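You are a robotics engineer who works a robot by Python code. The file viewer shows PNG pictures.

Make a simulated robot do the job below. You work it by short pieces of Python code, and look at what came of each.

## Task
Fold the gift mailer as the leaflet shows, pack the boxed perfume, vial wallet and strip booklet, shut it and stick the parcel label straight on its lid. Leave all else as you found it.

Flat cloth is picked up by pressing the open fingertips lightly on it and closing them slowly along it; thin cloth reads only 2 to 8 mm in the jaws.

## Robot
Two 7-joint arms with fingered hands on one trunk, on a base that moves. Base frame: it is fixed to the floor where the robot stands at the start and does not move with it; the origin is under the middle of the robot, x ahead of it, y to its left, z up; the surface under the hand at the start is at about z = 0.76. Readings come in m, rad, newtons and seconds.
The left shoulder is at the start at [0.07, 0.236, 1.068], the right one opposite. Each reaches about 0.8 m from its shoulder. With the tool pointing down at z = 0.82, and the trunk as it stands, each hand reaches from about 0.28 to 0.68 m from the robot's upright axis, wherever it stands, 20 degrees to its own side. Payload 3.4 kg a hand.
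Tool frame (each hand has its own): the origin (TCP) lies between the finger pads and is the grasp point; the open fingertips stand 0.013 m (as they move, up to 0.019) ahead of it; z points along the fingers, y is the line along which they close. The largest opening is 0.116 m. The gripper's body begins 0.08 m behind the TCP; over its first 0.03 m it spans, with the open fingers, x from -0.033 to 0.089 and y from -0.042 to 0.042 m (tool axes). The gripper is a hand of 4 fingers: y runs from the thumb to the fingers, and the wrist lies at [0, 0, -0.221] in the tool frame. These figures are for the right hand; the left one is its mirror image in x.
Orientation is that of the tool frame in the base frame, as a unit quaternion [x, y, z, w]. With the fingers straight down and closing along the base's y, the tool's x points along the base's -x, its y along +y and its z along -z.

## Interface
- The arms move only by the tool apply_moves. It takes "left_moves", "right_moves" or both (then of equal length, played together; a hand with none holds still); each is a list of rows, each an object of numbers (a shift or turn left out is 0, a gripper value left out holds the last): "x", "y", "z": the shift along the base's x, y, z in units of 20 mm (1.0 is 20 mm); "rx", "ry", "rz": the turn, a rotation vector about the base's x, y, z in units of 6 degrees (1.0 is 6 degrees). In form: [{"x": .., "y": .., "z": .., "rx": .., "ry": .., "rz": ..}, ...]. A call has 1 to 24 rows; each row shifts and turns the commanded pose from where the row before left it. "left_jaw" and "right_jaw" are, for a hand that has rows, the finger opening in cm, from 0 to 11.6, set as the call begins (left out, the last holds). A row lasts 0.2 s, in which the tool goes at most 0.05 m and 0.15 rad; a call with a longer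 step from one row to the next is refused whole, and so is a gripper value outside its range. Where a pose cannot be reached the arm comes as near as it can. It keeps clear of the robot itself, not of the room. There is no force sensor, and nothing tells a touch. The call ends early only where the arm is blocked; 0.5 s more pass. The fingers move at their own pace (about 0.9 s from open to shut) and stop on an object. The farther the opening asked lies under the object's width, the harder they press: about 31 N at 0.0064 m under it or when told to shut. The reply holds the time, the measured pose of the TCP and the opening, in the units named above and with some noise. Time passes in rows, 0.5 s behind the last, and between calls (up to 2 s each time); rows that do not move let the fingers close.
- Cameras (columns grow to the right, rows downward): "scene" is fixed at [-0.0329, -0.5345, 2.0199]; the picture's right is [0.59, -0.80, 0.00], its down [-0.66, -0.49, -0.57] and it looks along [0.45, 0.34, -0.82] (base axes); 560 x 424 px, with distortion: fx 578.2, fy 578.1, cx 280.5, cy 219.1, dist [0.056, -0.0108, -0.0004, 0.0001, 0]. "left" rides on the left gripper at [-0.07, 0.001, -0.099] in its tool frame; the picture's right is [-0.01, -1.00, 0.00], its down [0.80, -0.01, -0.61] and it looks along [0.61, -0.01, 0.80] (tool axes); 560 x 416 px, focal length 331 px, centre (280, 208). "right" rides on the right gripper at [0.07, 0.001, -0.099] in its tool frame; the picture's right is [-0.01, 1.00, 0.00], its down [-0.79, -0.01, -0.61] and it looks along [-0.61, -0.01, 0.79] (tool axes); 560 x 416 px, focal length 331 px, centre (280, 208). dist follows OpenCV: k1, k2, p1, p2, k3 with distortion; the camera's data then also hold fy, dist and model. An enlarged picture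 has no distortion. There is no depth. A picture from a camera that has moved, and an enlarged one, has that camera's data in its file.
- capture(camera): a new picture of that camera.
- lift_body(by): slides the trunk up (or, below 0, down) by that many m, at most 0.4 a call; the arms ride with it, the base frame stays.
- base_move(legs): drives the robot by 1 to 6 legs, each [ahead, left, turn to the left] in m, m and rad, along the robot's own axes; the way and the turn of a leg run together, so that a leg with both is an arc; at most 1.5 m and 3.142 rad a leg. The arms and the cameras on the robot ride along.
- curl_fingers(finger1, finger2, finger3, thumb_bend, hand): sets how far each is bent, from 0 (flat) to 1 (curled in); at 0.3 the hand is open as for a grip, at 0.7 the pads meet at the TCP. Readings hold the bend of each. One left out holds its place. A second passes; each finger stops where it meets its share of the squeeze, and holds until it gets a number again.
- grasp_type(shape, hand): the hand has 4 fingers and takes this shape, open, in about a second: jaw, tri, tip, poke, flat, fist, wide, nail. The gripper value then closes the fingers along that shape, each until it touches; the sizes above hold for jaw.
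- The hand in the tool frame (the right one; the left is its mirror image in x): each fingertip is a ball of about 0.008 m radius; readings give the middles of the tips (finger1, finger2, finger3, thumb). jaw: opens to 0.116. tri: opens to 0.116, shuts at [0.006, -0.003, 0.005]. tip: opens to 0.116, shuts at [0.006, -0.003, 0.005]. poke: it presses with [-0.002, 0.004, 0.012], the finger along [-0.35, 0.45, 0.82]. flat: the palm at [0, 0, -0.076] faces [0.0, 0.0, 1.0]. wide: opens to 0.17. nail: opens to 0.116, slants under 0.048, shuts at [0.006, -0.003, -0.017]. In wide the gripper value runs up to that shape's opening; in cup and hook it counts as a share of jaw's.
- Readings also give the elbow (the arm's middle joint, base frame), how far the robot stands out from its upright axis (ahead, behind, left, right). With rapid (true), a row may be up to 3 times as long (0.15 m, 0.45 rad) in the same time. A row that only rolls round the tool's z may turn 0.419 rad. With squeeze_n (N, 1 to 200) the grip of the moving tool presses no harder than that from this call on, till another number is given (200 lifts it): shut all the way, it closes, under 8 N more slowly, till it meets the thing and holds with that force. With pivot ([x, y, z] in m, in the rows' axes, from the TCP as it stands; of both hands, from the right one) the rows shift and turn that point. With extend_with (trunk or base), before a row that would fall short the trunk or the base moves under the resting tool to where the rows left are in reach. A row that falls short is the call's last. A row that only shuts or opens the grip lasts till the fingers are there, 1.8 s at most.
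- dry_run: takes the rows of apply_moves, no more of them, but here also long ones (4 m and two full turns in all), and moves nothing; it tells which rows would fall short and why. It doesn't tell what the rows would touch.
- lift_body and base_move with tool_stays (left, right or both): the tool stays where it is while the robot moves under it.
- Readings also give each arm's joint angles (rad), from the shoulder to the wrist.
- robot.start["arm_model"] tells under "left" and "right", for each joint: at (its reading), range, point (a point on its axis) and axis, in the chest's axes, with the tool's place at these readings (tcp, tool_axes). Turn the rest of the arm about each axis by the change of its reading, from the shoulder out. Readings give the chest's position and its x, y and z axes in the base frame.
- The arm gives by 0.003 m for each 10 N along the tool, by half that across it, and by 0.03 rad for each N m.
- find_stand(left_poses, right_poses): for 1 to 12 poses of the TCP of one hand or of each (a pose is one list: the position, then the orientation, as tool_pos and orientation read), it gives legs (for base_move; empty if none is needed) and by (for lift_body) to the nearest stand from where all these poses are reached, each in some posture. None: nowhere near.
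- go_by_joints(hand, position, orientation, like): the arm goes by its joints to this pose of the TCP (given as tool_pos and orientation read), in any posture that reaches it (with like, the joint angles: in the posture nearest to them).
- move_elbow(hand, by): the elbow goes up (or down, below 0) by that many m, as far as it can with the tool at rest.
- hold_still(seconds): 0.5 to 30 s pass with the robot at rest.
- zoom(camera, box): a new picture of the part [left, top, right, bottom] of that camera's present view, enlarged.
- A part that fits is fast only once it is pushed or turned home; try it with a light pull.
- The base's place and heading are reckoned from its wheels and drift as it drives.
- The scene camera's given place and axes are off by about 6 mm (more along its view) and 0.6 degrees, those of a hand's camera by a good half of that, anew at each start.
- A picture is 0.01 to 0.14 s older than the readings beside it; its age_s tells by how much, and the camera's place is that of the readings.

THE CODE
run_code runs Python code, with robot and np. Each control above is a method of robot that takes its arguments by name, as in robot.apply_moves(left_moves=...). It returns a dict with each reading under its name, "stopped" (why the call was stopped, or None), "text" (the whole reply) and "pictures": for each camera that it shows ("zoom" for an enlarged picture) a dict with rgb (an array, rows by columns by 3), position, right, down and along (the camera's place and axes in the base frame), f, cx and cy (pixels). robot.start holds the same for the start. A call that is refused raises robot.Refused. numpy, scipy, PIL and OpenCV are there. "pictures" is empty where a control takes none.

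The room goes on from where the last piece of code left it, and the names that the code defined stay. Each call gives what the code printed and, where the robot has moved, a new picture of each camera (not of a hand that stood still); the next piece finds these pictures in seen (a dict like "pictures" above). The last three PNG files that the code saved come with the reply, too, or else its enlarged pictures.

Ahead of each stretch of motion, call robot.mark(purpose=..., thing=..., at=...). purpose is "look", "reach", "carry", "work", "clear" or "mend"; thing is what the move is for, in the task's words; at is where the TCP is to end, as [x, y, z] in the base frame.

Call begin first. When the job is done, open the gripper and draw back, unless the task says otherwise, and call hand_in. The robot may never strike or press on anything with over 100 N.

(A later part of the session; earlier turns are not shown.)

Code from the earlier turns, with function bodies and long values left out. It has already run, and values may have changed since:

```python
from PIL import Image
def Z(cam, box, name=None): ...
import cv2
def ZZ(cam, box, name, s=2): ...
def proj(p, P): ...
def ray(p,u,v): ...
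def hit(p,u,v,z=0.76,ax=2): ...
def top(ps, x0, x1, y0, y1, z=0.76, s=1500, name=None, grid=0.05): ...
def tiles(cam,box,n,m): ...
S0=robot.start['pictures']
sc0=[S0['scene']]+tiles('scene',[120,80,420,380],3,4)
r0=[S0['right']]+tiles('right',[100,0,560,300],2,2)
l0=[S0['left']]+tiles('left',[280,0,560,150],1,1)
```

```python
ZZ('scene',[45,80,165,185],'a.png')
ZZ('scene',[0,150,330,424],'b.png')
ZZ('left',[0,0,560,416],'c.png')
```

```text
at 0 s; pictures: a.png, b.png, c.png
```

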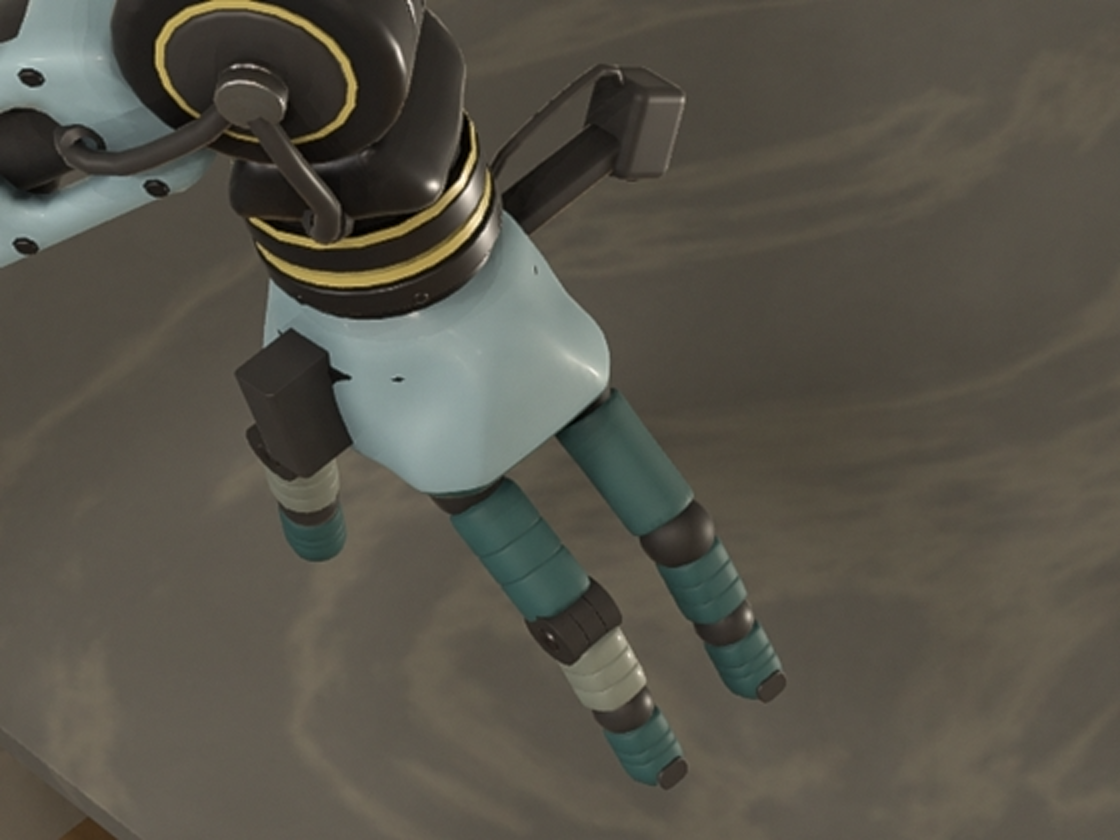

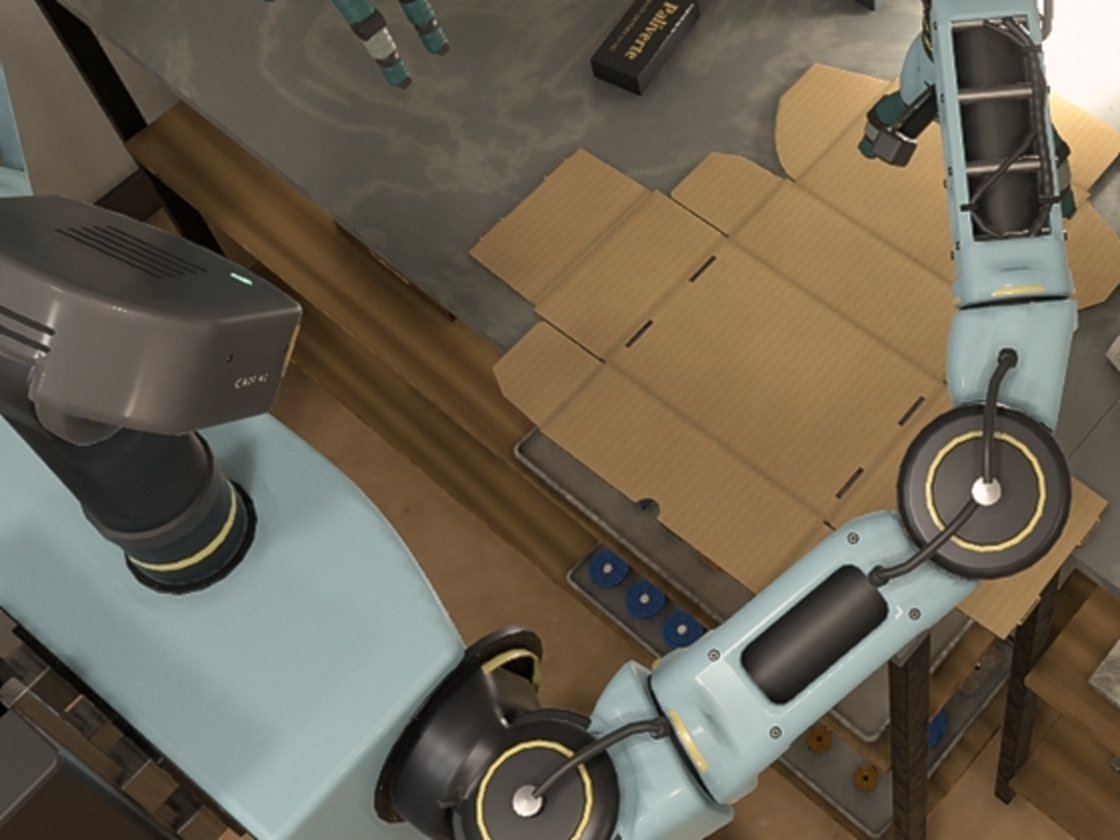

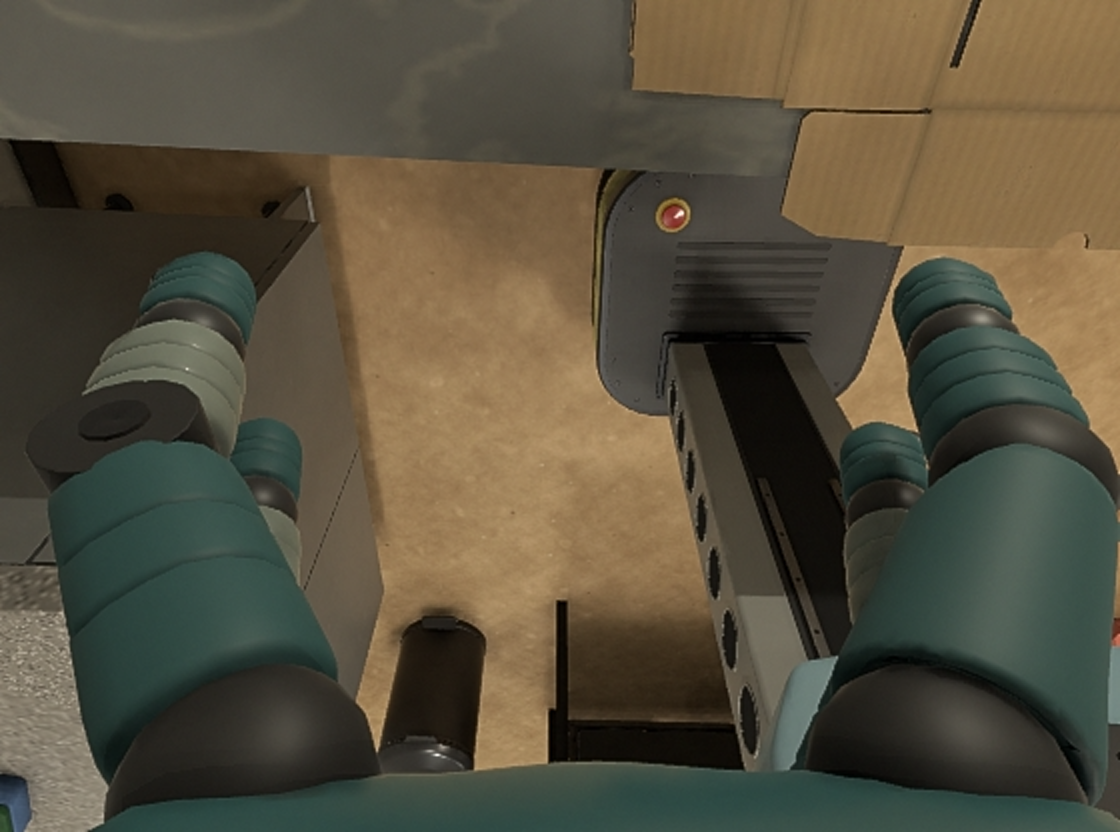

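```python
def zoom_region(cam, pts, pad=6):
    p=seen[cam] if 'seen' in globals() and cam in seen else S0[cam]
    uv=proj(p,np.array(pts)); l,t=uv.min(0)-pad; r,b=uv.max(0)+pad
    return Z(cam,[int(max(l,0)),int(max(t,0)),int(min(r,560)),int(min(b,416))])
sc0=[S0['scene']]+tiles('scene',[130,160,370,370],3,4)
r0=[S0['right']]+tiles('right',[110,0,560,250],3,2)
a=top(sc0,0.5,0.87,-0.24,0.2,z=0.763,name='a.png',s=2500,grid=None)
b=top(r0,0.5,0.87,-0.24,0.2,z=0.763,name='b.png',s=2500,grid=None)
c=top(sc0,0.3,0.6,-0.33,0.27,z=0.763,name='c.png',s=2500,grid=None)
```

```text
at 0 s; pictures: a.png, b.png, c.png
```

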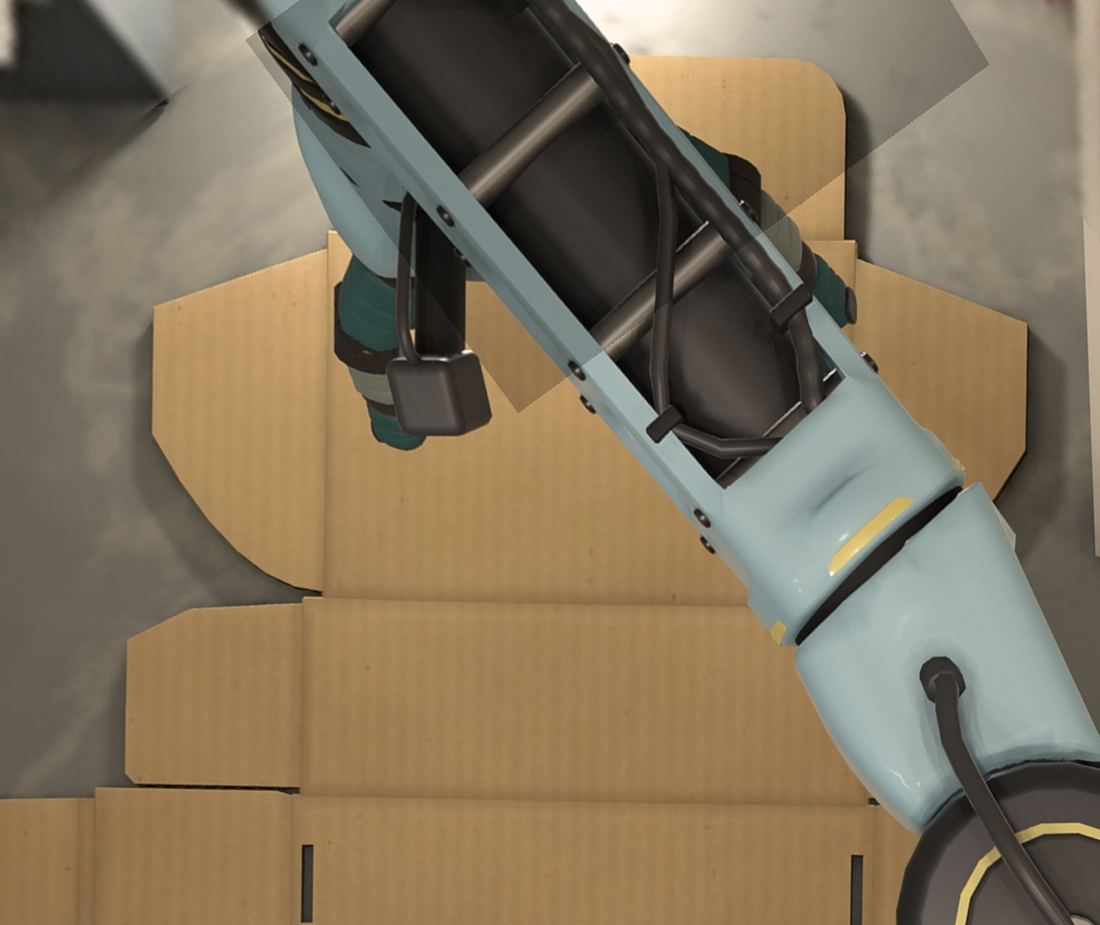

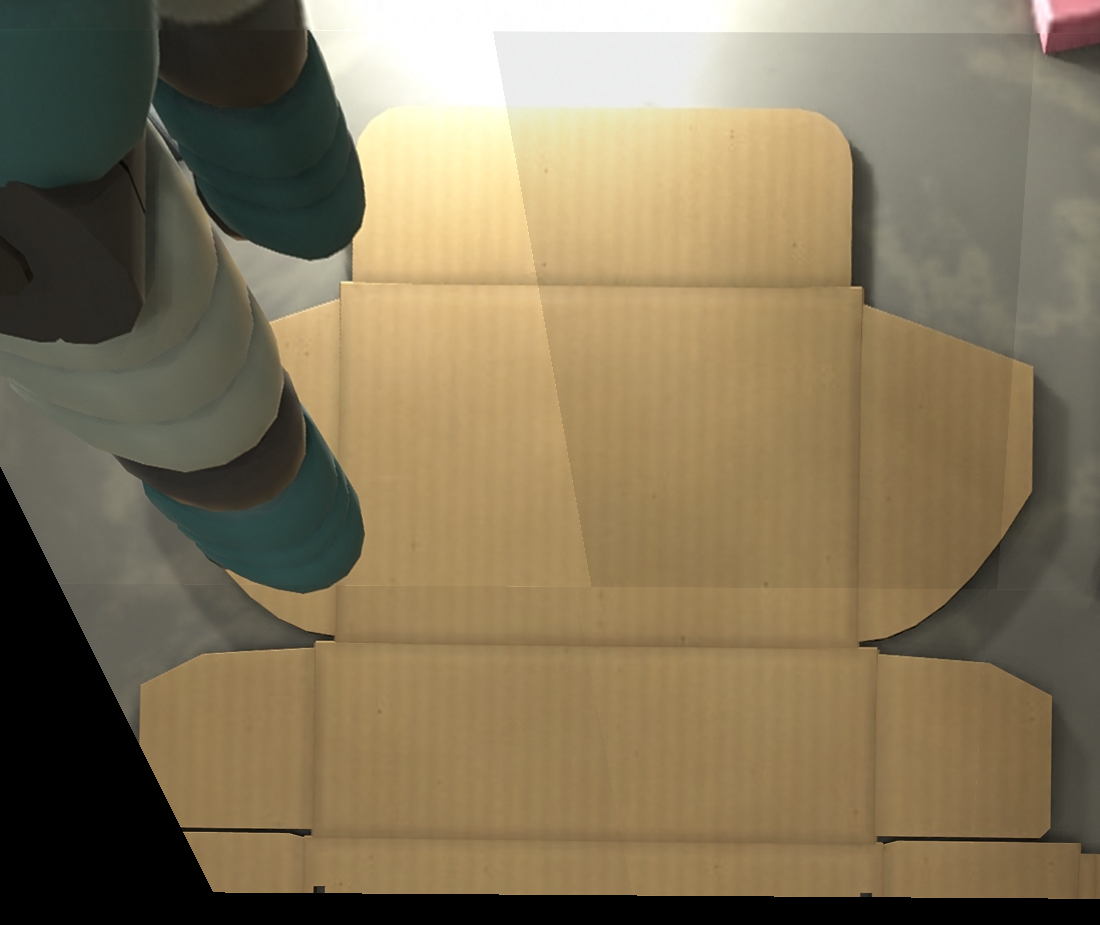

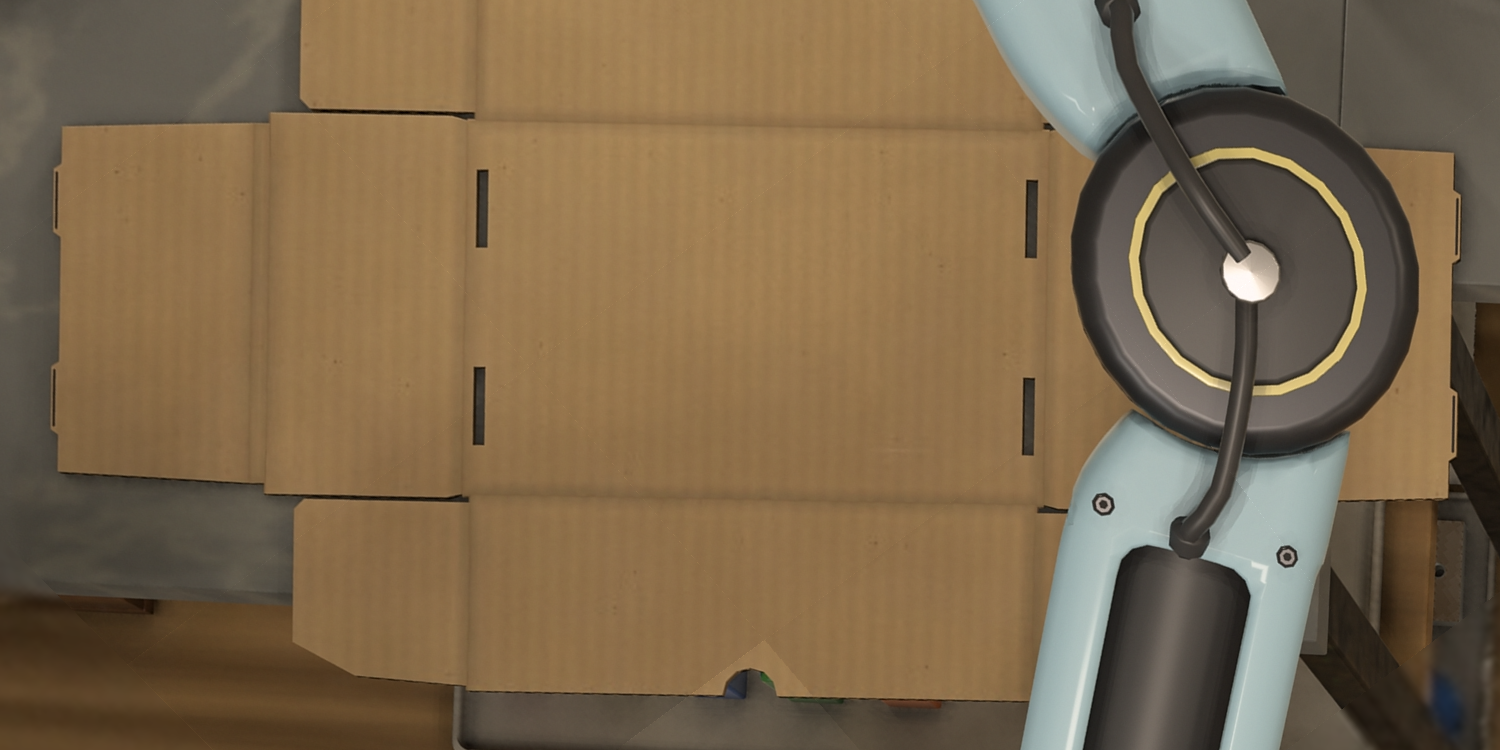

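```python
from scipy.spatial.transform import Rotation as Rot, Slerp
np.set_printoptions(precision=4,suppress=True,linewidth=160)
A=lambda *a: np.array(a,float)
def unit(v): v=np.asarray(v,float); return v/np.linalg.norm(v)
def RX(d): return Rot.from_euler('x',d,degrees=True).as_matrix()
def RY(d): return Rot.from_euler('y',d,degrees=True).as_matrix()
def RZ(d): return Rot.from_euler('z',d,degrees=True).as_matrix()
def RA(ax,d): return Rot.from_rotvec(unit(ax)*np.radians(d)).as_matrix()
def ori(z,y):
    z=unit(z); y=np.asarray(y,float); y=unit(y-z*(y@z)); return np.stack([np.cross(y,z),y,z],1)
def rv(R): return Rot.from_matrix(R).as_rotvec()
def about(pose,pt,ax,d):
    R=RA(ax,d); return (np.asarray(pt)+R@(pose[0]-np.asarray(pt)), R@pose[1])
def shift(pose,d): return (pose[0]+np.asarray(d,float),pose[1])
last=robot.start
def meas(h,r=None):
    r=r or last
    return (np.array(r[h+'_tool_pos']),Rot.from_quat(r[h+'_orientation']).as_matrix())
cmd={h:meas(h) for h in ('left','right')}
AM=robot.start['arm_model']
def chest(r=None):
    r=r or last
    return np.array(r['chest position']), np.array(r['chest axes']).T
def fk(h,q,ch=None,full=False):
    m=AM[h]; R=np.eye(3); t=np.zeros(3); pts=[];axs=[]
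    for i in range(7):
        p=np.array(m['point'][i]); a=unit(m['axis'][i])
        pts.append(R@p+t); axs.append(R@a)
        Ri=Rot.from_rotvec(a*(q[i]-m['at'][i])).as_matrix()
        t=t+R@(p-Ri@p); R=R@Ri
    P=R@np.array(m['tcp'])+t; Rt=R@np.array(m['tool_axes']).T
    c,C=ch or chest()
    P=c+C@P; Rt=C@Rt; pts=c+np.array(pts)@C.T; axs=np.array(axs)@C.T
    return (P,Rt,pts,axs) if full else (P,Rt)
from scipy.optimize import least_squares
def ik(h,pose,q0,ch=None,w=0.003):
    rg=np.array(AM[h]['range']); q0=np.clip(q0,rg[:,0]+1e-3,rg[:,1]-1e-3)
    def f(q):
        P,R=fk(h,q,ch); return np.r_[P-pose[0],0.2*rv(R@pose[1].T),w*(q-q0)]
    s=least_squares(f,q0,bounds=(rg[:,0],rg[:,1]),max_nfev=40)
    return s.x,np.linalg.norm(s.fun[:3]),np.linalg.norm(s.fun[3:6])/0.2
def rows_of(p0,poses):
    rows=[]
    for p in poses:
        d=(p[0]-p0[0])/0.02; r=np.degrees(rv(p[1]@p0[1].T))/6
        rows.append(dict(x=float(d[0]),y=float(d[1]),z=float(d[2]),rx=float(r[0]),ry=float(r[1]),rz=float(r[2]))); p0=p
    return rows
def dry(left=None,right=None,show=True):
    kw={}
    if left is not None: kw['left_moves']=rows_of(cmd['left'],left)
    if right is not None: kw['right_moves']=rows_of(cmd['right'],right)
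    try: r=robot.dry_run(**kw)
    except robot.Refused as e: print('refused',e); return
    if show: print(r['text'][:900])
    return r
for h in ('left','right'):
    print(fk(h,last[h+'_joint angles'])[0],meas(h)[0])
BC=A(0.458,-0.037,0.761); BY=-1.0
ex=RZ(BY)@A(1,0,0); ey=RZ(BY)@A(0,1,0); ez=A(0,0,1)
fc=BC-0.075*ex
for yaw in (0,20,35):
  for sg in (1,-1):
    g=(fc-0.060*ex-0.05*ey, ori(RZ(yaw)@ex,sg*ez))
    pre=shift(g,-0.05*ex)
    print('yaw',yaw,'sg',sg)
    dry(right=[shift(pre,(0,0,.06)),pre,g]+[about(g,fc,ey,a) for a in (30,60,90,120)])
```

```text
[0.3938 0.2788 1.0481] [0.3963 0.2789 1.044 ]
[ 0.543  -0.1551  1.0468] [ 0.5455 -0.1561  1.0445]
yaw 0 sg 1
right hand would fall short: row 1, 2, 3, 4, 5, 6 (row 1: joint 4 at its end (1 is at the shoulder); short by 0.205 m and 1.187 rad; another posture of the arm reaches the last pose; with extend_with the robot looks for a place from which the rows are in reach)
right fingertips at the last pose, as now bent (base frame): [[0.466, -0.068, 0.776], [0.466, -0.106, 0.776], [0.352, -0.104, 0.842], [0.352, -0.066, 0.842]]
yaw 0 sg -1
right hand would fall short: row 1, 2, 3, 4, 5, 6 (row 1: the arm would meet the robot's body; short by 0.112 m and 0.646 rad; another posture of the arm reaches the last pose; with extend_with the robot looks for a place from which the rows are in reach)
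right fingertips at the last pose, as now bent (base frame): [[0.352, -0.104, 0.842], [0.352, -0.066, 0.842], [0.467, -0.068, 0.776], [0.466, -0.106, 0.776]]
yaw 20 sg 1
right hand would fall short: row 1, 2, 3, 4, 5, 6 (row 1: joint 4 at its end (1 is at the shoulder); short by 0.194 m and 1.03 rad; another posture of the arm reaches the last pose; with extend_with the robot looks for a place from which the rows are in reach)
right fingertips at the last pose, as now bent (base frame): [[0.47, -0.067, 0.782], [0.463, -0.103, 0.77], [0.349, -0.101, 0.837], [0.356, -0.065, 0.848]]
yaw 20 sg -1
right hand would fall short: row 1, 2, 3, 4, 5, 6 (row 1: joint 4 at its end (1 is at the shoulder); short by 0.181 m and 1.152 rad; another posture of the arm reaches the last pose; with extend_with the robot looks for a place from which the rows are in reach)
right fingertips at the last pose, as now bent (base frame): [[0.348, -0.101, 0.836], [0.356, -0.065, 0.848], [0.47, -0.067, 0.782], [0.463, -0.103, 0.77]]
yaw 35 sg 1
right hand would fall short: row 1, 2, 3, 4, 5, 6 (row 1: joint 4 at its end (1 is at the shoulder); short by 0.179 m and 0.89 rad; another posture of the arm reaches the last pose; with extend_with the robot looks for a place from which the rows are in reach)
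right fingertips at the last pose, as now bent (base frame): [[0.472, -0.068, 0.786], [0.461, -0.099, 0.767], [0.347, -0.098, 0.833], [0.358, -0.067, 0.852]]
yaw 35 sg -1
right hand would fall short: row 1, 2, 3, 4, 5, 6 (row 1: joint 4 at its end (1 is at the shoulder); short by 0.199 m and 1.361 rad; another posture of the arm reaches the last pose; with extend_with the robot looks for a place from which the rows are in reach)
right fingertips at the last pose, as now bent (base frame): [[0.347, -0.097, 0.833], [0.358, -0.067, 0.852], [0.472, -0.069, 0.786], [0.461, -0.099, 0.767]]
at 0 s; pictures: scene
```

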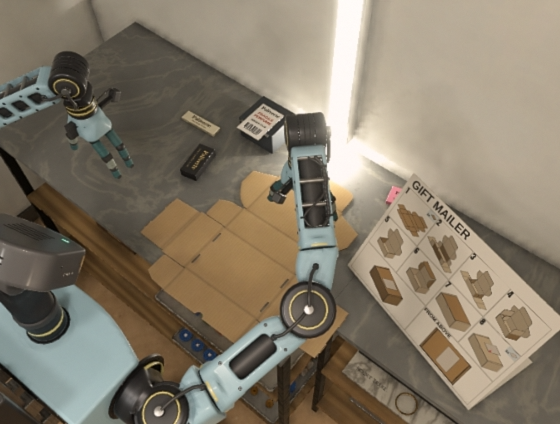

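```python
def interp(p0,p1,t):
    return (p0[0]+(p1[0]-p0[0])*t, Rot.from_rotvec(rv(p1[1]@p0[1].T)*t).as_matrix()@p0[1])
def track(h,poses,q0=None,ch=None,n=4,p0=None,show=True):
    q=np.array(q0 if q0 is not None else last[h+'_joint angles']); p0=p0 or cmd[h]
    for p in poses:
        worst=0
        for t in np.arange(1,n+1)/n:
            q,e,er=ik(h,interp(p0,p,t),q,ch); worst=max(worst,e+0.2*er)
        if show: print(p[0],'q',np.round(q,2),'err %.3f'%worst,'elbow',np.round(fk(h,q,ch,True)[2][3],2))
        p0=p
    return q
rng=np.random.default_rng(0)
def sols(h,pose,ch=None,N=30):
    rg=np.array(AM[h]['range']); out=[]
    for i in range(N):
        q,e,er=ik(h,pose,rng.uniform(rg[:,0],rg[:,1]),ch,w=0.0005)
        if e<0.002 and er<0.01: out.append(q)
    return out
for yaw in (0,25):
    g=(fc-0.060*ex-0.05*ey, ori(RZ(yaw)@ex,ez))
    print(yaw)
    for q in sols('right',g): print(np.round(q,2),np.round(fk('right',q,None,True)[2][3],2))
    for sg in (1,-1):
        g=(fc-0.060*ex-0.05*ey, ori(RZ(yaw)@ex,sg*ez))
        print(robot.find_stand(right_poses=[list(p[0])+list(Rot.from_matrix(p[1]).as_quat()) for p in [shift(g,-.04*ex),g,about(g,fc,ey,60),about(g,fc,ey,120)]])['text'][:300])
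```

```text
0
[ 0.66  0.5  -2.14  2.06  2.02  2.01 -1.3 ] [ 0.21 -0.35  0.86]
[-0.85  0.15 -0.62  2.06 -2.29 -0.71  2.01] [-0.12 -0.26  0.87]
[ 2.84  2.57  1.97  2.06  1.46  1.27 -1.42] [ 0.01 -0.36  0.83]
[ 0.06  0.64 -1.53  2.06 -1.49 -1.55  1.72] [ 0.09 -0.38  0.83]
[-0.61  0.4  -0.86  2.06 -1.93 -0.98  1.8 ] [-0.06 -0.32  0.85]
[ 2.97  2.53  1.85  2.06  1.53  1.37 -1.43] [ 0.04 -0.37  0.83]
[-0.94  0.02 -0.53  2.06  0.6   0.62 -0.95] [-0.14 -0.23  0.89]
[ 0.67  0.5  -2.14  2.06 -1.12 -2.01  1.85] [ 0.21 -0.35  0.86]
[-0.19  0.61 -1.28  2.06  1.52  1.36 -1.43] [ 0.03 -0.37  0.83]
[ 2.85  2.56  1.97  2.06 -1.68 -1.27  1.72] [ 0.01 -0.36  0.83]
[ 0.57  0.55 -2.04  2.06 -1.19 -1.93  1.81] [ 0.19 -0.36  0.85]
[ 2.84  2.57  1.97  2.06  1.46  1.27 -1.42] [ 0.01 -0.36  0.83]
[-1.11 -0.35 -0.36  2.06 -0.22  0.54 -0.29] [-0.15 -0.13  0.93]
[-1.13 -0.4  -0.34  2.06 -0.34  0.56 -0.19] [-0.14 -0.12  0.94]
[-0.77  0.25 -0.7   2.06 -2.14 -0.8   1.92] [-0.1  -0.28  0.86]
legs: []
by: 0.0
legs: []
by: 0.0
25
[-0.06  0.97 -1.33  2.18 -1.66 -1.01  1.99] [ 0.07 -0.44  0.89]
[ 0.74  0.87 -2.19  2.18  1.76  1.46 -1.13] [ 0.19 -0.43  0.91]
[ 0.62  0.91 -2.06  2.18  1.71  1.38 -1.15] [ 0.17 -0.44  0.91]
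[-1.05 -0.27 -0.1   2.18  1.99 -0.65 -2.34] [-0.14 -0.16  0.91]
[ 0.9   0.77 -2.37  2.18  1.84  1.58 -1.1 ] [ 0.22 -0.41  0.92]
[ 2.58  2.35  2.35  2.18  1.2   0.69 -1.06] [-0.02 -0.41  0.88]
[ 0.65  0.9  -2.1   2.18 -1.42 -1.4   2.  ] [ 0.17 -0.44  0.91]
[-0.36  0.89 -1.02  2.18  1.35  0.84 -1.12] [ 0.02 -0.43  0.89]
[-1.04 -0.19 -0.13  2.18 -1.07  0.59  0.75] [-0.15 -0.18  0.91]
[ 0.06  0.98 -1.46  2.18 -1.62 -1.07  1.98] [ 0.08 -0.45  0.89]
[ 0.3   0.98 -1.71  2.18 -1.54 -1.19  1.98] [ 0.12 -0.45  0.9 ]
[ 0.82  0.83 -2.28  2.18 -1.34 -1.51  2.02] [ 0.2  -0.42  0.92]
[-1.    0.01 -0.21  2.18 -0.74  0.43  0.51] [-0.15 -0.23  0.9 ]
[-1.06 -0.4  -0.05  2.18  1.86 -0.76 -2.27] [-0.14 -0.13  0.92]
[-1.06 -0.4  -0.05  2.18  1.86 -0.76 -2.27] [-0.14 -0.13  0.92]
[ 0.01  0.98 -1.41  2.18 -1.63 -1.05  1.98] [ 0.08 -0.45  0.89]
[-0.89  0.36 -0.39  2.18 -2.85 -0.35  2.77] [-0.12 -0.32  0.89]
[ 0.19  0.98 -1.6   2.18  1.57  1.14 -1.16] [ 0.1  -0.45  0.9 ]
[ 2.58  2.36  2.35  2.18  1.2   0.68 -1.05] [-0.02 -0.41  0.88]
legs: [[0.0, -0.075, 0.0]]
by: 0.0
legs: [[0.0, -0.075, 0.0]]
by: 0.0
at 0 s; pictures: scene
```

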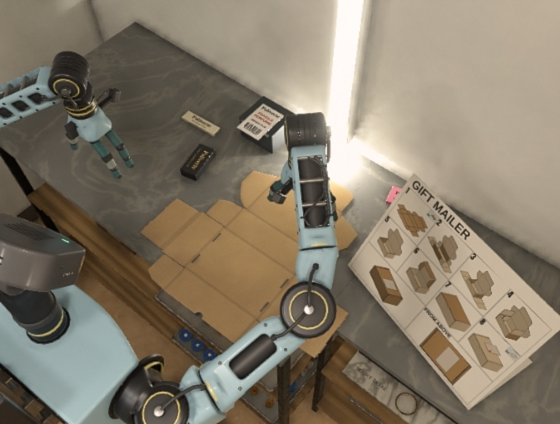

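```python
def jpath(h,qg,n=12,q0=None,goal=None):
    q0=np.array(q0 if q0 is not None else last[h+'_joint angles'])
    ps=[fk(h,q0+(qg-q0)*t) for t in np.arange(0,n+1)/n]
    p0=cmd[h]; d0=p0[0]-ps[0][0]; r0=rv(p0[1]@ps[0][1].T)
    d1=goal[0]-ps[-1][0] if goal else 0*d0; r1=rv(goal[1]@ps[-1][1].T) if goal else 0*r0
    return [(p[0]+d0*(1-t)+d1*t, Rot.from_rotvec(r0*(1-t)+r1*t).as_matrix()@p[1]) for p,t in zip(ps,np.arange(0,n+1)/n)][1:]
for yaw in (0,12):
  for sg in (1,-1):
    g0=(fc-0.058*ex-0.05*ey, ori(RZ(yaw)@ex,sg*ez))
    g=about(g0,fc,ey,12); g=shift(g,(0,0,-0.008))
    pre=shift(g,(-0.05,0,0.004))
    qg,e,er=ik('right',pre,A(0.6,0.8,-1.9,2.1,-1.0,-1.5,1.8 if sg>0 else -1.3))
    print(yaw,sg,np.round(qg,2),e,er)
    ps=jpath('right',qg,10,goal=pre)
    if yaw==0: print(np.array([p[0] for p in ps]))
    dry(right=ps+[g]+[about(g0,fc,ey,a) for a in (30,60,90,120)])
```

```text
0 1 [ 0.37  0.61 -1.95  2.27 -1.21 -1.89  1.64] 2.337843034554776e-05 0.0001341784435628299
[[ 0.5631 -0.1924  0.9668]
 [ 0.5693 -0.2222  0.9021]
 [ 0.5665 -0.24    0.8488]
 [ 0.555  -0.2426  0.8047]
 [ 0.5333 -0.2299  0.7683]
 [ 0.4996 -0.2045  0.7402]
 [ 0.4534 -0.1712  0.7232]
 [ 0.3969 -0.136   0.721 ]
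 [ 0.3352 -0.1053  0.7361]
 [ 0.2754 -0.0847  0.7691]]
right hand would fall short: row 12, 13, 14, 15 (row 12: the arm would meet the robot's body; short by 0.009 m and 0.105 rad; another posture of the arm reaches the last pose; with extend_with the robot looks for a place from which the rows are in reach)
right fingertips at the last pose, as now bent (base frame): [[0.465, -0.068, 0.774], [0.465, -0.106, 0.774], [0.351, -0.104, 0.84], [0.351, -0.066, 0.84]]
0 -1 [ 0.38  0.61 -1.95  2.27 -1.21 -1.89 -1.5 ] 2.4383024436922345e-05 0.00014024170501632154
[[ 0.5631 -0.1924  0.9669]
 [ 0.5693 -0.2222  0.9023]
 [ 0.5665 -0.24    0.8492]
 [ 0.555  -0.2426  0.8051]
 [ 0.5334 -0.2299  0.7688]
 [ 0.4997 -0.2045  0.7407]
 [ 0.4535 -0.1712  0.7237]
 [ 0.397  -0.136   0.7213]
 [ 0.3353 -0.1053  0.7363]
 [ 0.2754 -0.0847  0.7691]]
right hand would fall short: row 8, 9, 10, 11, 12, 13, 14, 15 (row 8: joint 3, 6 at its end (1 is at the shoulder); short by 0.009 m and 0.035 rad; another posture of the arm reaches the last pose; with extend_with the robot looks for a place from which the rows are in reach)
right fingertips at the last pose, as now bent (base frame): [[0.35, -0.104, 0.84], [0.351, -0.066, 0.84], [0.465, -0.068, 0.774], [0.465, -0.106, 0.774]]
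12 1 [ 0.46  0.79 -2.04  2.35 -1.24 -1.66  1.75] 1.7658913379607597e-05 3.727982537280628e-05
right hand would fall short: row 12, 13, 14, 15 (row 12: joint 4 at its end (1 is at the shoulder); short by 0.01 m and 0.105 rad; another posture of the arm reaches the last pose; with extend_with the robot looks for a place from which the rows are in reach)
right fingertips at the last pose, as now bent (base frame): [[0.467, -0.067, 0.777], [0.463, -0.104, 0.771], [0.349, -0.102, 0.837], [0.353, -0.065, 0.843]]
12 -1 [ 0.47  0.79 -2.05  2.35 -1.24 -1.67 -1.39] 1.8233010009580333e-05 4.1849138905609595e-05
right hand would fall short: row 12, 13, 14, 15 (row 12: joint 4 at its end (1 is at the shoulder); short by 0.01 m and 0.105 rad; another posture of the arm reaches the last pose; with extend_with the robot looks for a place from which the rows are in reach)
right fingertips at the last pose, as now bent (base frame): [[0.349, -0.102, 0.837], [0.353, -0.065, 0.844], [0.468, -0.067, 0.778], [0.463, -0.104, 0.771]]
at 0 s; pictures: scene
```

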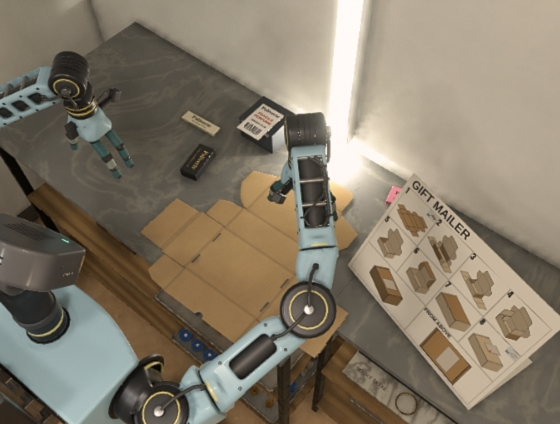

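```python
def short(r):
    t=r['text'].split('\n')[0]; return t[:150]
for lift in (0.06,0.1,0.14):
  for u,yaw in ((-0.08,0),(-0.05,0),(-0.08,15)):
   for sg in (1,-1):
    g0=(fc-0.058*ex+u*ey, ori(RZ(yaw)@ex,sg*ez))
    g=about(g0,fc,ey,12); g=shift(g,(0,0,-0.008))
    pre=shift(g,(-0.045,0,0.004))
    w1=(A(0.48,-0.13,0.90),RY(40)@g0[1]); w2=(A(0.30,g[0][1],0.83),RY(18)@g0[1])
    ps=[w1,w2,pre,g]+[about(g0,fc,ey,a) for a in (30,45,60,90,120)]
    r=dry(right=[shift(p,(0,0,-lift)) for p in ps],show=False)
    print(lift,u,yaw,sg,short(r))
```

```text
0.06 -0.08 0 1 right hand would fall short: row 2 (row 2: joint 4 at its end (1 is at the shoulder); short by 0.099 m and 0.192 rad; another posture of the arm reach
0.06 -0.08 0 -1 right hand would fall short: row 2 (row 2: joint 4 at its end (1 is at the shoulder); short by 0.109 m and 0.209 rad; another posture of the arm reach
0.06 -0.05 0 1 right hand would fall short: row 2 (row 2: the arm would meet the robot's body; short by 0.064 m and 0.14 rad; another posture of the arm reaches the 
0.06 -0.05 0 -1 right hand would fall short: row 2 (row 2: the arm would meet the robot's body; short by 0.064 m and 0.14 rad; another posture of the arm reaches the 
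0.06 -0.08 15 1 right hand would fall short: row 2, 3, 6, 7, 8, 9 (row 2: joint 4 at its end (1 is at the shoulder); short by 0.152 m and 0.297 rad; another posture o
0.06 -0.08 15 -1 right hand would fall short: row 2, 3, 6, 7, 8, 9 (row 2: joint 4 at its end (1 is at the shoulder); short by 0.15 m and 0.297 rad; another posture of
0.1 -0.08 0 1 every row is in reach
0.1 -0.08 0 -1 every row is in reach
0.1 -0.05 0 1 every row is in reach
0.1 -0.05 0 -1 every row is in reach
0.1 -0.08 15 1 every row is in reach
0.1 -0.08 15 -1 every row is in reach
0.14 -0.08 0 1 every row is in reach
0.14 -0.08 0 -1 every row is in reach
0.14 -0.05 0 1 every row is in reach
0.14 -0.05 0 -1 every row is in reach
0.14 -0.08 15 1 every row is in reach
0.14 -0.08 15 -1 every row is in reach
at 0 s; pictures: scene
```

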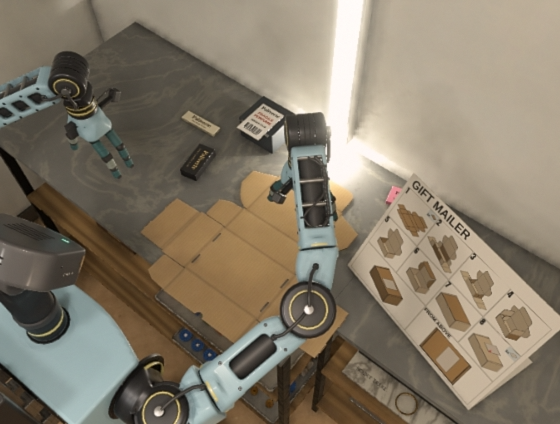

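```python
def plan(p0s,wpss,v=0.2,w=0.62,ease=1.0,nmin=1):
    # p0s, wpss: dicts by hand; equal numbers of waypoints, reached together
    K=len(next(iter(wpss.values()))); T=[]
    vs=np.broadcast_to(v,(K,)); ws=np.broadcast_to(w,(K,))
    for k in range(K):
        t=1e-4
        for h in wpss:
            a=p0s[h] if k==0 else wpss[h][k-1]; b=wpss[h][k]
            t=max(t,np.linalg.norm(b[0]-a[0])/vs[k],np.linalg.norm(rv(b[1]@a[1].T))/ws[k])
        T.append(t)
    C=np.r_[0,np.cumsum(T)]
    n=max(nmin,int(np.ceil(C[-1]/0.2+ease)))
    sp=np.ones(n)
    if n>=3 and ease: sp[0]=sp[-1]=0.5
    s=np.cumsum(sp)/sp.sum()*C[-1]
    out={h:[] for h in wpss}
    for x in s:
        k=min(K-1,max(0,np.searchsorted(C,x-1e-9)-1)); t=np.clip((x-C[k])/T[k],0,1)
        for h in wpss:
            a=p0s[h] if k==0 else wpss[h][k-1]; out[h].append(interp(a,wpss[h][k],t))
    return out
def status(r=None):
    r=r or last
    for h in ('left','right'):
        p,R=meas(h,r)
        print(h,p,'err mm',np.round((p-cmd[h][0])*1000,1),'deg',np.round(np.degrees(rv(R@cmd[h][1].T)),1),'w',r[h+'_width'],'q',np.round(r[h+'_joint angles'],2),'elb',np.round(r[h+'_elbow'],2))
    print('stopped',r['stopped'],'t',r['clock'],'chest',r['chest position'],'base',r['robot x, y, heading'])
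def play(P,lj=None,rj=None,check=True,**kw):
    global last
    n=len(next(iter(P.values()))); nc=int(np.ceil(n/24)); m=int(np.ceil(n/nc))
    for i in range(0,n,m):
        k=dict(kw)
        for h in P: k[h+'_moves']=rows_of(cmd[h],P[h][i:i+m])
        if check:
            d=robot.dry_run(**{a:b for a,b in k.items() if a.endswith('_moves')})
            if 'fall short' in d['text']: print('NOT RUN:',d['text'][:700]); return False
        if i==0:
            if lj is not None: k['left_jaw']=lj
            if rj is not None: k['right_jaw']=rj
        r=robot.apply_moves(**k); last=r
        for h in P: cmd[h]=P[h][i:i+m][-1]
        if r['stopped']:
            print('STOPPED',r['text'][:900])
            for h in P: cmd[h]=meas(h)
            return False
    return True
def go(left=None,right=None,v=0.2,w=0.62,lj=None,rj=None,nmin=1,check=True,**kw):
    W={}
    if left is not None: W['left']=left
    if right is not None: W['right']=right
    return play(plan(cmd,W,v,w,nmin=nmin),lj,rj,check,**kw)
def mark(p,t,at): robot.mark(purpose=p,thing=t,at=[float(x) for x in at])
def lift(by,**kw):
    global last
    r=robot.lift_body(by=by,**kw); last=r
    for h in cmd:
        if kw.get('tool_stays') not in (h,'both'): cmd[h]=meas(h)
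    return r
g0=(fc-0.058*ex-0.05*ey, ori(ex,-ez))
g=shift(about(g0,fc,ey,12),(0,0,-0.008))
pre=shift(g,(-0.05,0,0.004))
mark('reach','gift mailer front wall',pre[0])
lift(0.11); status()
w1=(A(0.48,-0.13,0.91),RY(42)@g0[1]); w2=(A(0.30,g[0][1],0.835),RY(18)@g0[1])
P=plan(cmd,{'right':[w1,w2,pre]},v=0.22,w=0.68)
print(len(P['right']))
play(P,rj=5.0); status()
```

```text
left [0.3966 0.2786 1.154 ] err mm [0. 0. 0.] deg [0. 0. 0.] w 0.1158 q [ 1.98  1.12 -1.4   1.9  -1.2   2.01 -0.69] elb [0.2  0.47 1.24]
right [ 0.5467 -0.1561  1.1535] err mm [0. 0. 0.] deg [0. 0. 0.] w 0.1158 q [ 1.8   0.41 -1.28  1.12  1.6  -2.01 -0.83] elb [ 0.32 -0.32  1.24]
stopped None t 2.0 chest [0.0034, -0.0, 1.1785] base [-0.0016, -0.0011, -0.0]
20
left [0.3957 0.2784 1.1561] err mm [-0.9 -0.2  2.1] deg [0. 0. 0.] w 0.1158 q [ 1.97  1.12 -1.4   1.9  -1.2   2.01 -0.69] elb [0.2  0.47 1.24]
right [ 0.2722 -0.0836  0.7716] err mm [-3.2  1.1  2.5] deg [-0.1  0.3  0.2] w 0.0498 q [ 0.44  0.47 -2.11  1.86 -1.04 -1.91 -1.14] elb [ 0.17 -0.34  0.94]
stopped None t 6.7 chest [0.002, 0.0015, 1.1779] base [-0.0016, -0.0011, -0.0]
at 7 s; pictures: scene, right, left
```

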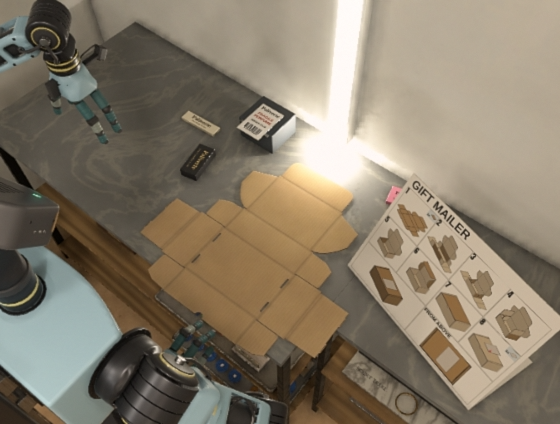

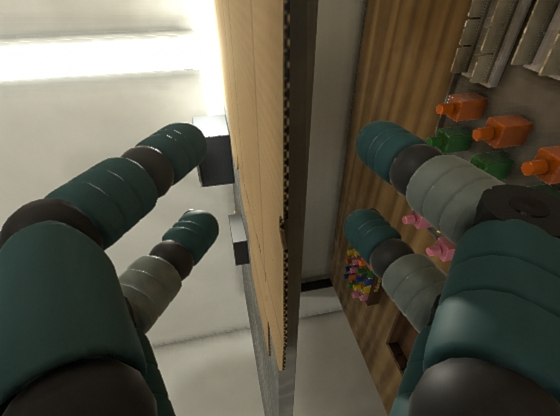

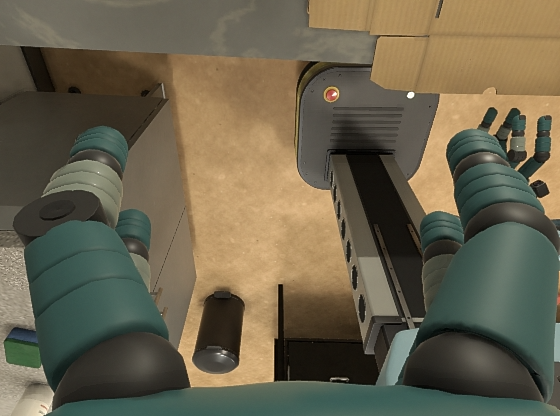

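```python
S1=dict(seen)
sc1=[S1['scene']]+tiles('scene',[130,150,370,370],3,4)
top(sc1,0.30,0.87,-0.33,0.27,z=0.762,name='a.png',s=2400,grid=None)
zr1=ZZ('right',[180,100,380,390],'b.png')
print({k:v for k,v in zr1.items() if k!='rgb'})
print(last['right_fingertips'],last['right_bend'])
```

```text
{'position': array([ 0.1755, -0.1524,  0.7902]), 'right': array([-0.2113,  0.01  , -0.9774]), 'down': array([-0.5796,  0.8038,  0.1336]), 'along': array([ 0.787 ,  0.5948, -0.164 ]), 'f': 474.6, 'cx': 280.0, 'cy': 154.9, 'age_s': 0.043}
[[0.0192, 0.0336, 0.0042], [-0.0194, 0.0324, 0.0045], [-0.0195, -0.0331, 0.0041], [0.0186, -0.0336, 0.0047]] [0.53, 0.53, 0.53, 0.53]
at 7 s; pictures: a.png, b.png
```

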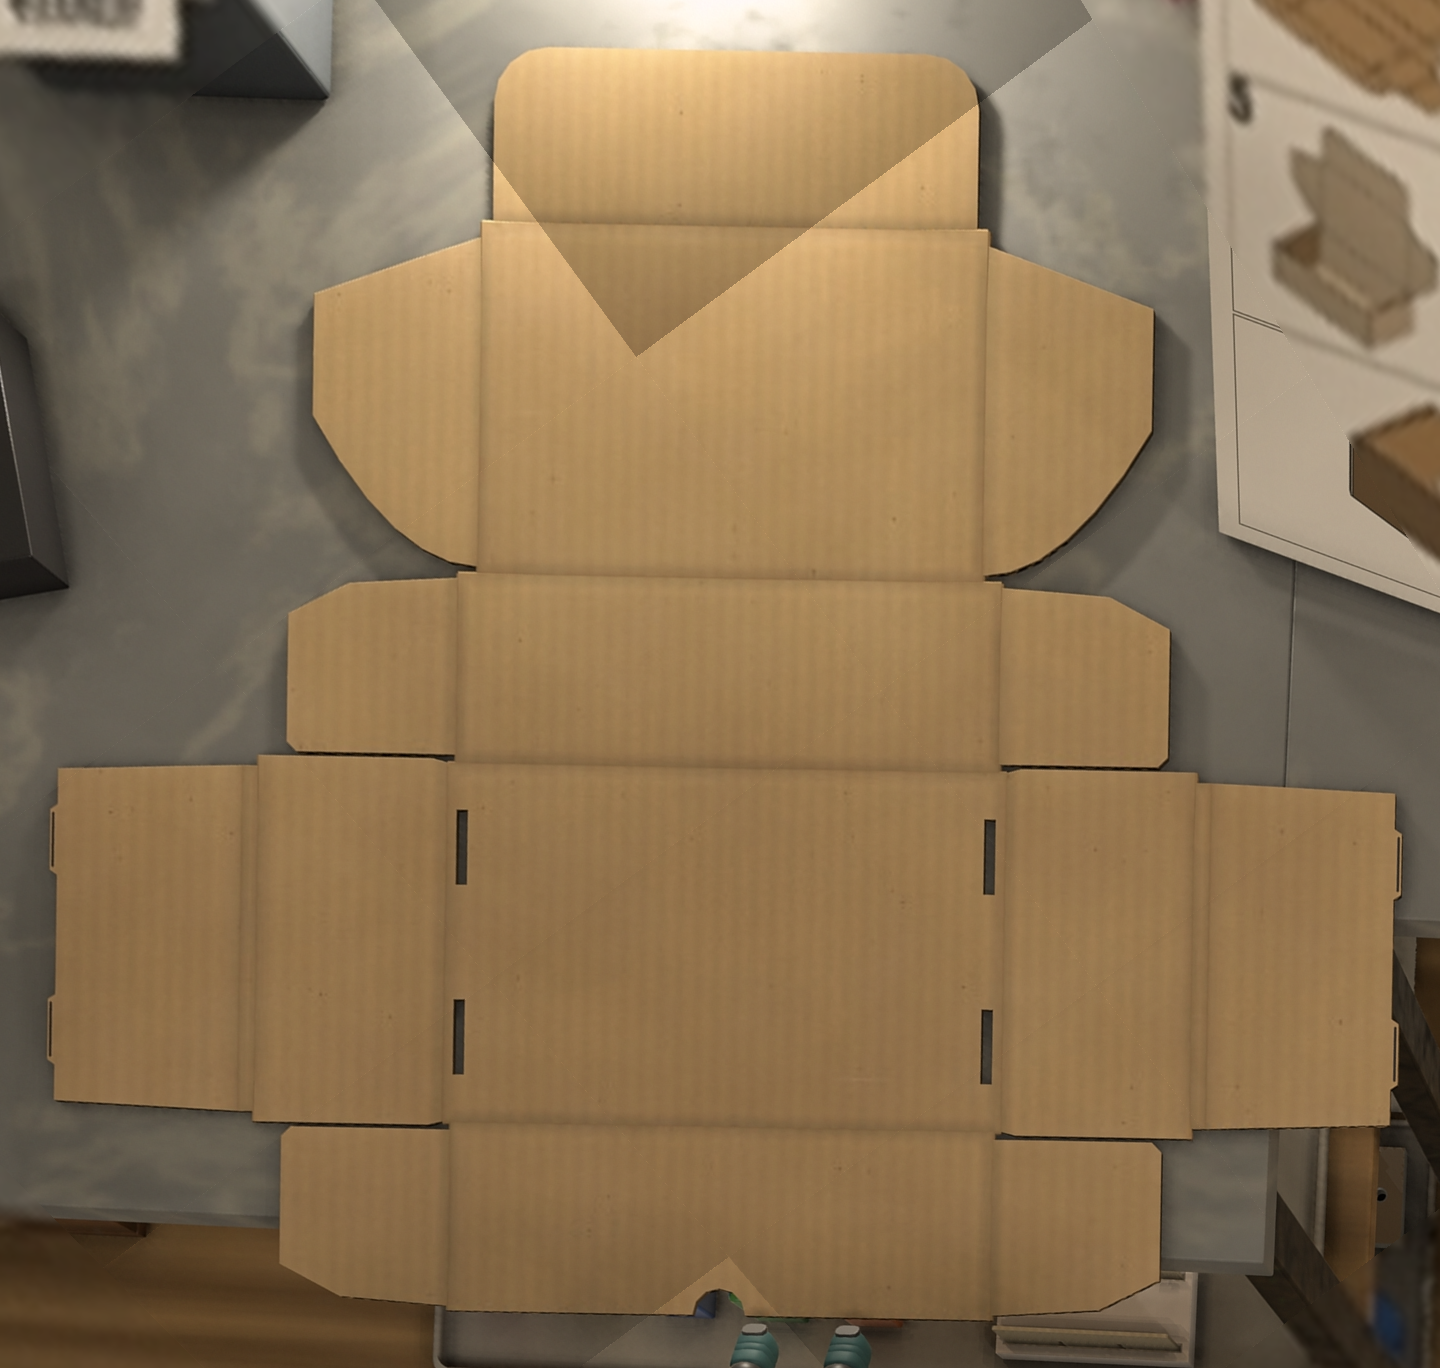

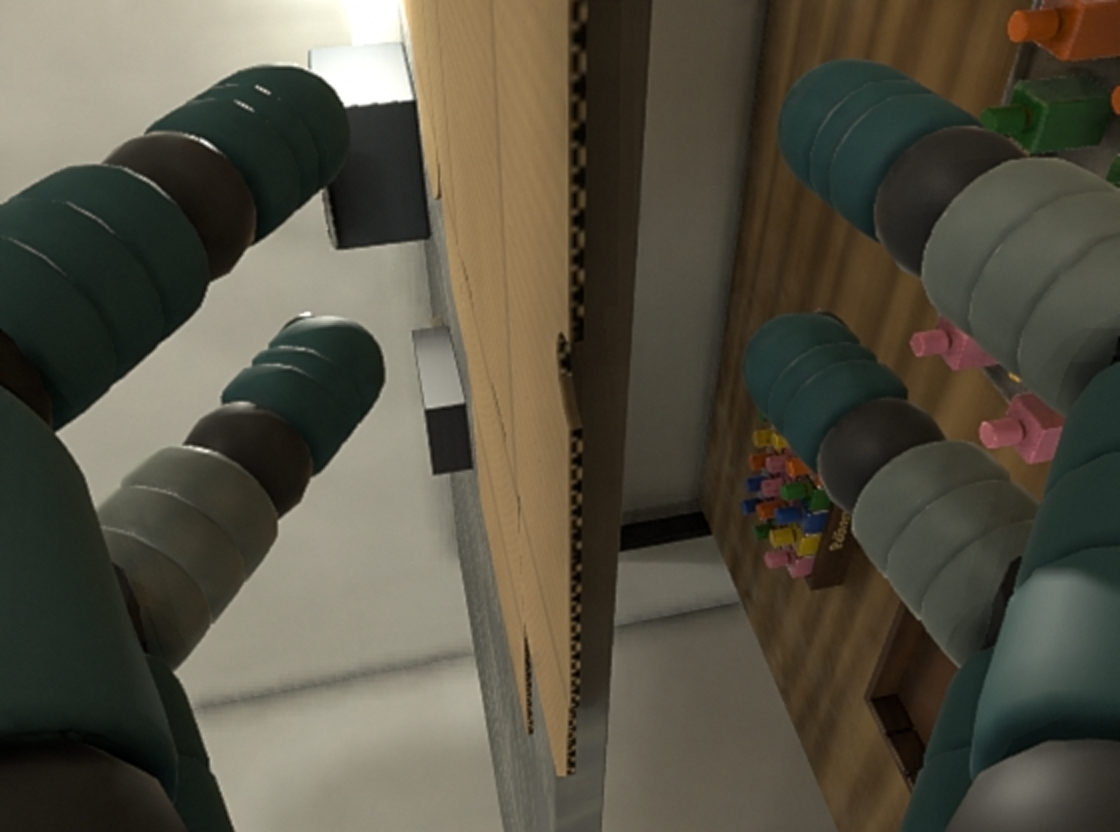

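```python
def bx(c,r):
    v=A(-(r-947)/2400,-(c-724.2)/2400,0); return np.round((RZ(1.086)@v)[:2]*1000,1)
pts=dict(tuckTL=(545,47),tuckTR=(925,55),tuckL=(495,100),tuckR=(979,108),lidTL=(483,220),lidTR=(989,230),dL1=(315,293),dR1=(1154,310),dL2=(313,414),dR2=(1153,431),dL0=(481,238),dR0=(989,247),dL3=(398,529),dL4=(476,566),
 bwL=(459,572),bwR=(1002,582),eL1=(350,583),eL2=(289,612),eL3=(287,741),eL4=(297,751),eR1=(1112,598),eR2=(1170,630),eR3=(1168,757),
 oL1=(259,755),oL2=(254,1120),oR1=(1197,773),oR2=(1192,1138),iL1=(59,768),iL2=(55,1100),iR1=(1395,794),iR2=(1389,1124),spL=(243,766),spR=(1212,784),
 fL1=(281,1136),fL2=(280,1264),fL3=(341,1296),fR1=(1161,1152),fR2=(1160,1281),fR3=(1100,1310),fwL=(447,1310),fwR=(993,1320),crL=(449,762),crR=(1003,771),cfL=(443,1123),cfR=(998,1133),sl1=(462,810),sl2=(461,884),tab=(50,812),notch=(719,1289))
for k,v in pts.items(): print(k,bx(*v),end='; ')
l1=[S1['left']]+tiles('left',[280,0,560,110],2,1)
top(l1,0.28,0.45,-0.12,0.27,z=0.762,name='a.png',s=3000,grid=None)
top(l0,0.28,0.45,-0.12,0.27,z=0.762,name='b.png',s=3000,grid=None);
```

```text
tuckTL [373.5  81.8]; tuckTR [373.2 -76.6]; tuckL [351.  102.2]; tuckR [351.5 -99.5]; lidTL [301.  106.2]; lidTR [ 300.8 -104.7]; dL1 [269.2 175.6]; dR1 [ 268.8 -174. ]; dL2 [218.8 175.5]; dR2 [ 218.3 -174.6]; dL0 [293.4 106.9]; dR0 [ 293.7 -104.8]; dL3 [171.6 139.2]; dL4 [156.8 106.4]; bwL [154.1 113.4]; bwR [ 154.2 -112.8]; eL1 [148.7 158.8]; eL2 [136.1 183.9]; eL3 [ 82.4 183.8]; eL4 [ 78.3 179.5]; eR1 [ 148.5 -158.8]; eR2 [ 135.6 -183.2]; eR3 [  82.7 -183.4]; oL1 [ 76.3 195.3]; oL2 [-75.8 194.5]; oR1 [  76.2 -195.6]; oR2 [ -75.9 -196.4]; iL1 [ 69.3 278.5]; iL2 [-69.  277.6]; iR1 [  69.  -278.2]; iR2 [ -68.5 -278.3]; spL [ 71.6 201.9]; spR [  71.8 -201.9]; fL1 [-82.2 183.1]; fL2 [-135.6  182.5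]; fL3 [-148.4  156.9]; fR1 [ -82.  -183.6]; fR2 [-135.7 -184.2]; fR3 [-148.3 -159.4]; fwL [-153.4  112.6]; fwR [-153.3 -114.9]; crL [ 74.9 116.1]; crR [  75.5 -114.8]; cfL [-75.5 115.8]; cfR [ -75.3 -115.5]; sl1 [ 55.  110.3]; sl2 [ 24.2 110.1]; tab [ 50.9 281.9]; notch [-142.5   -0.5];
at 7 s; pictures: a.png, b.png
```

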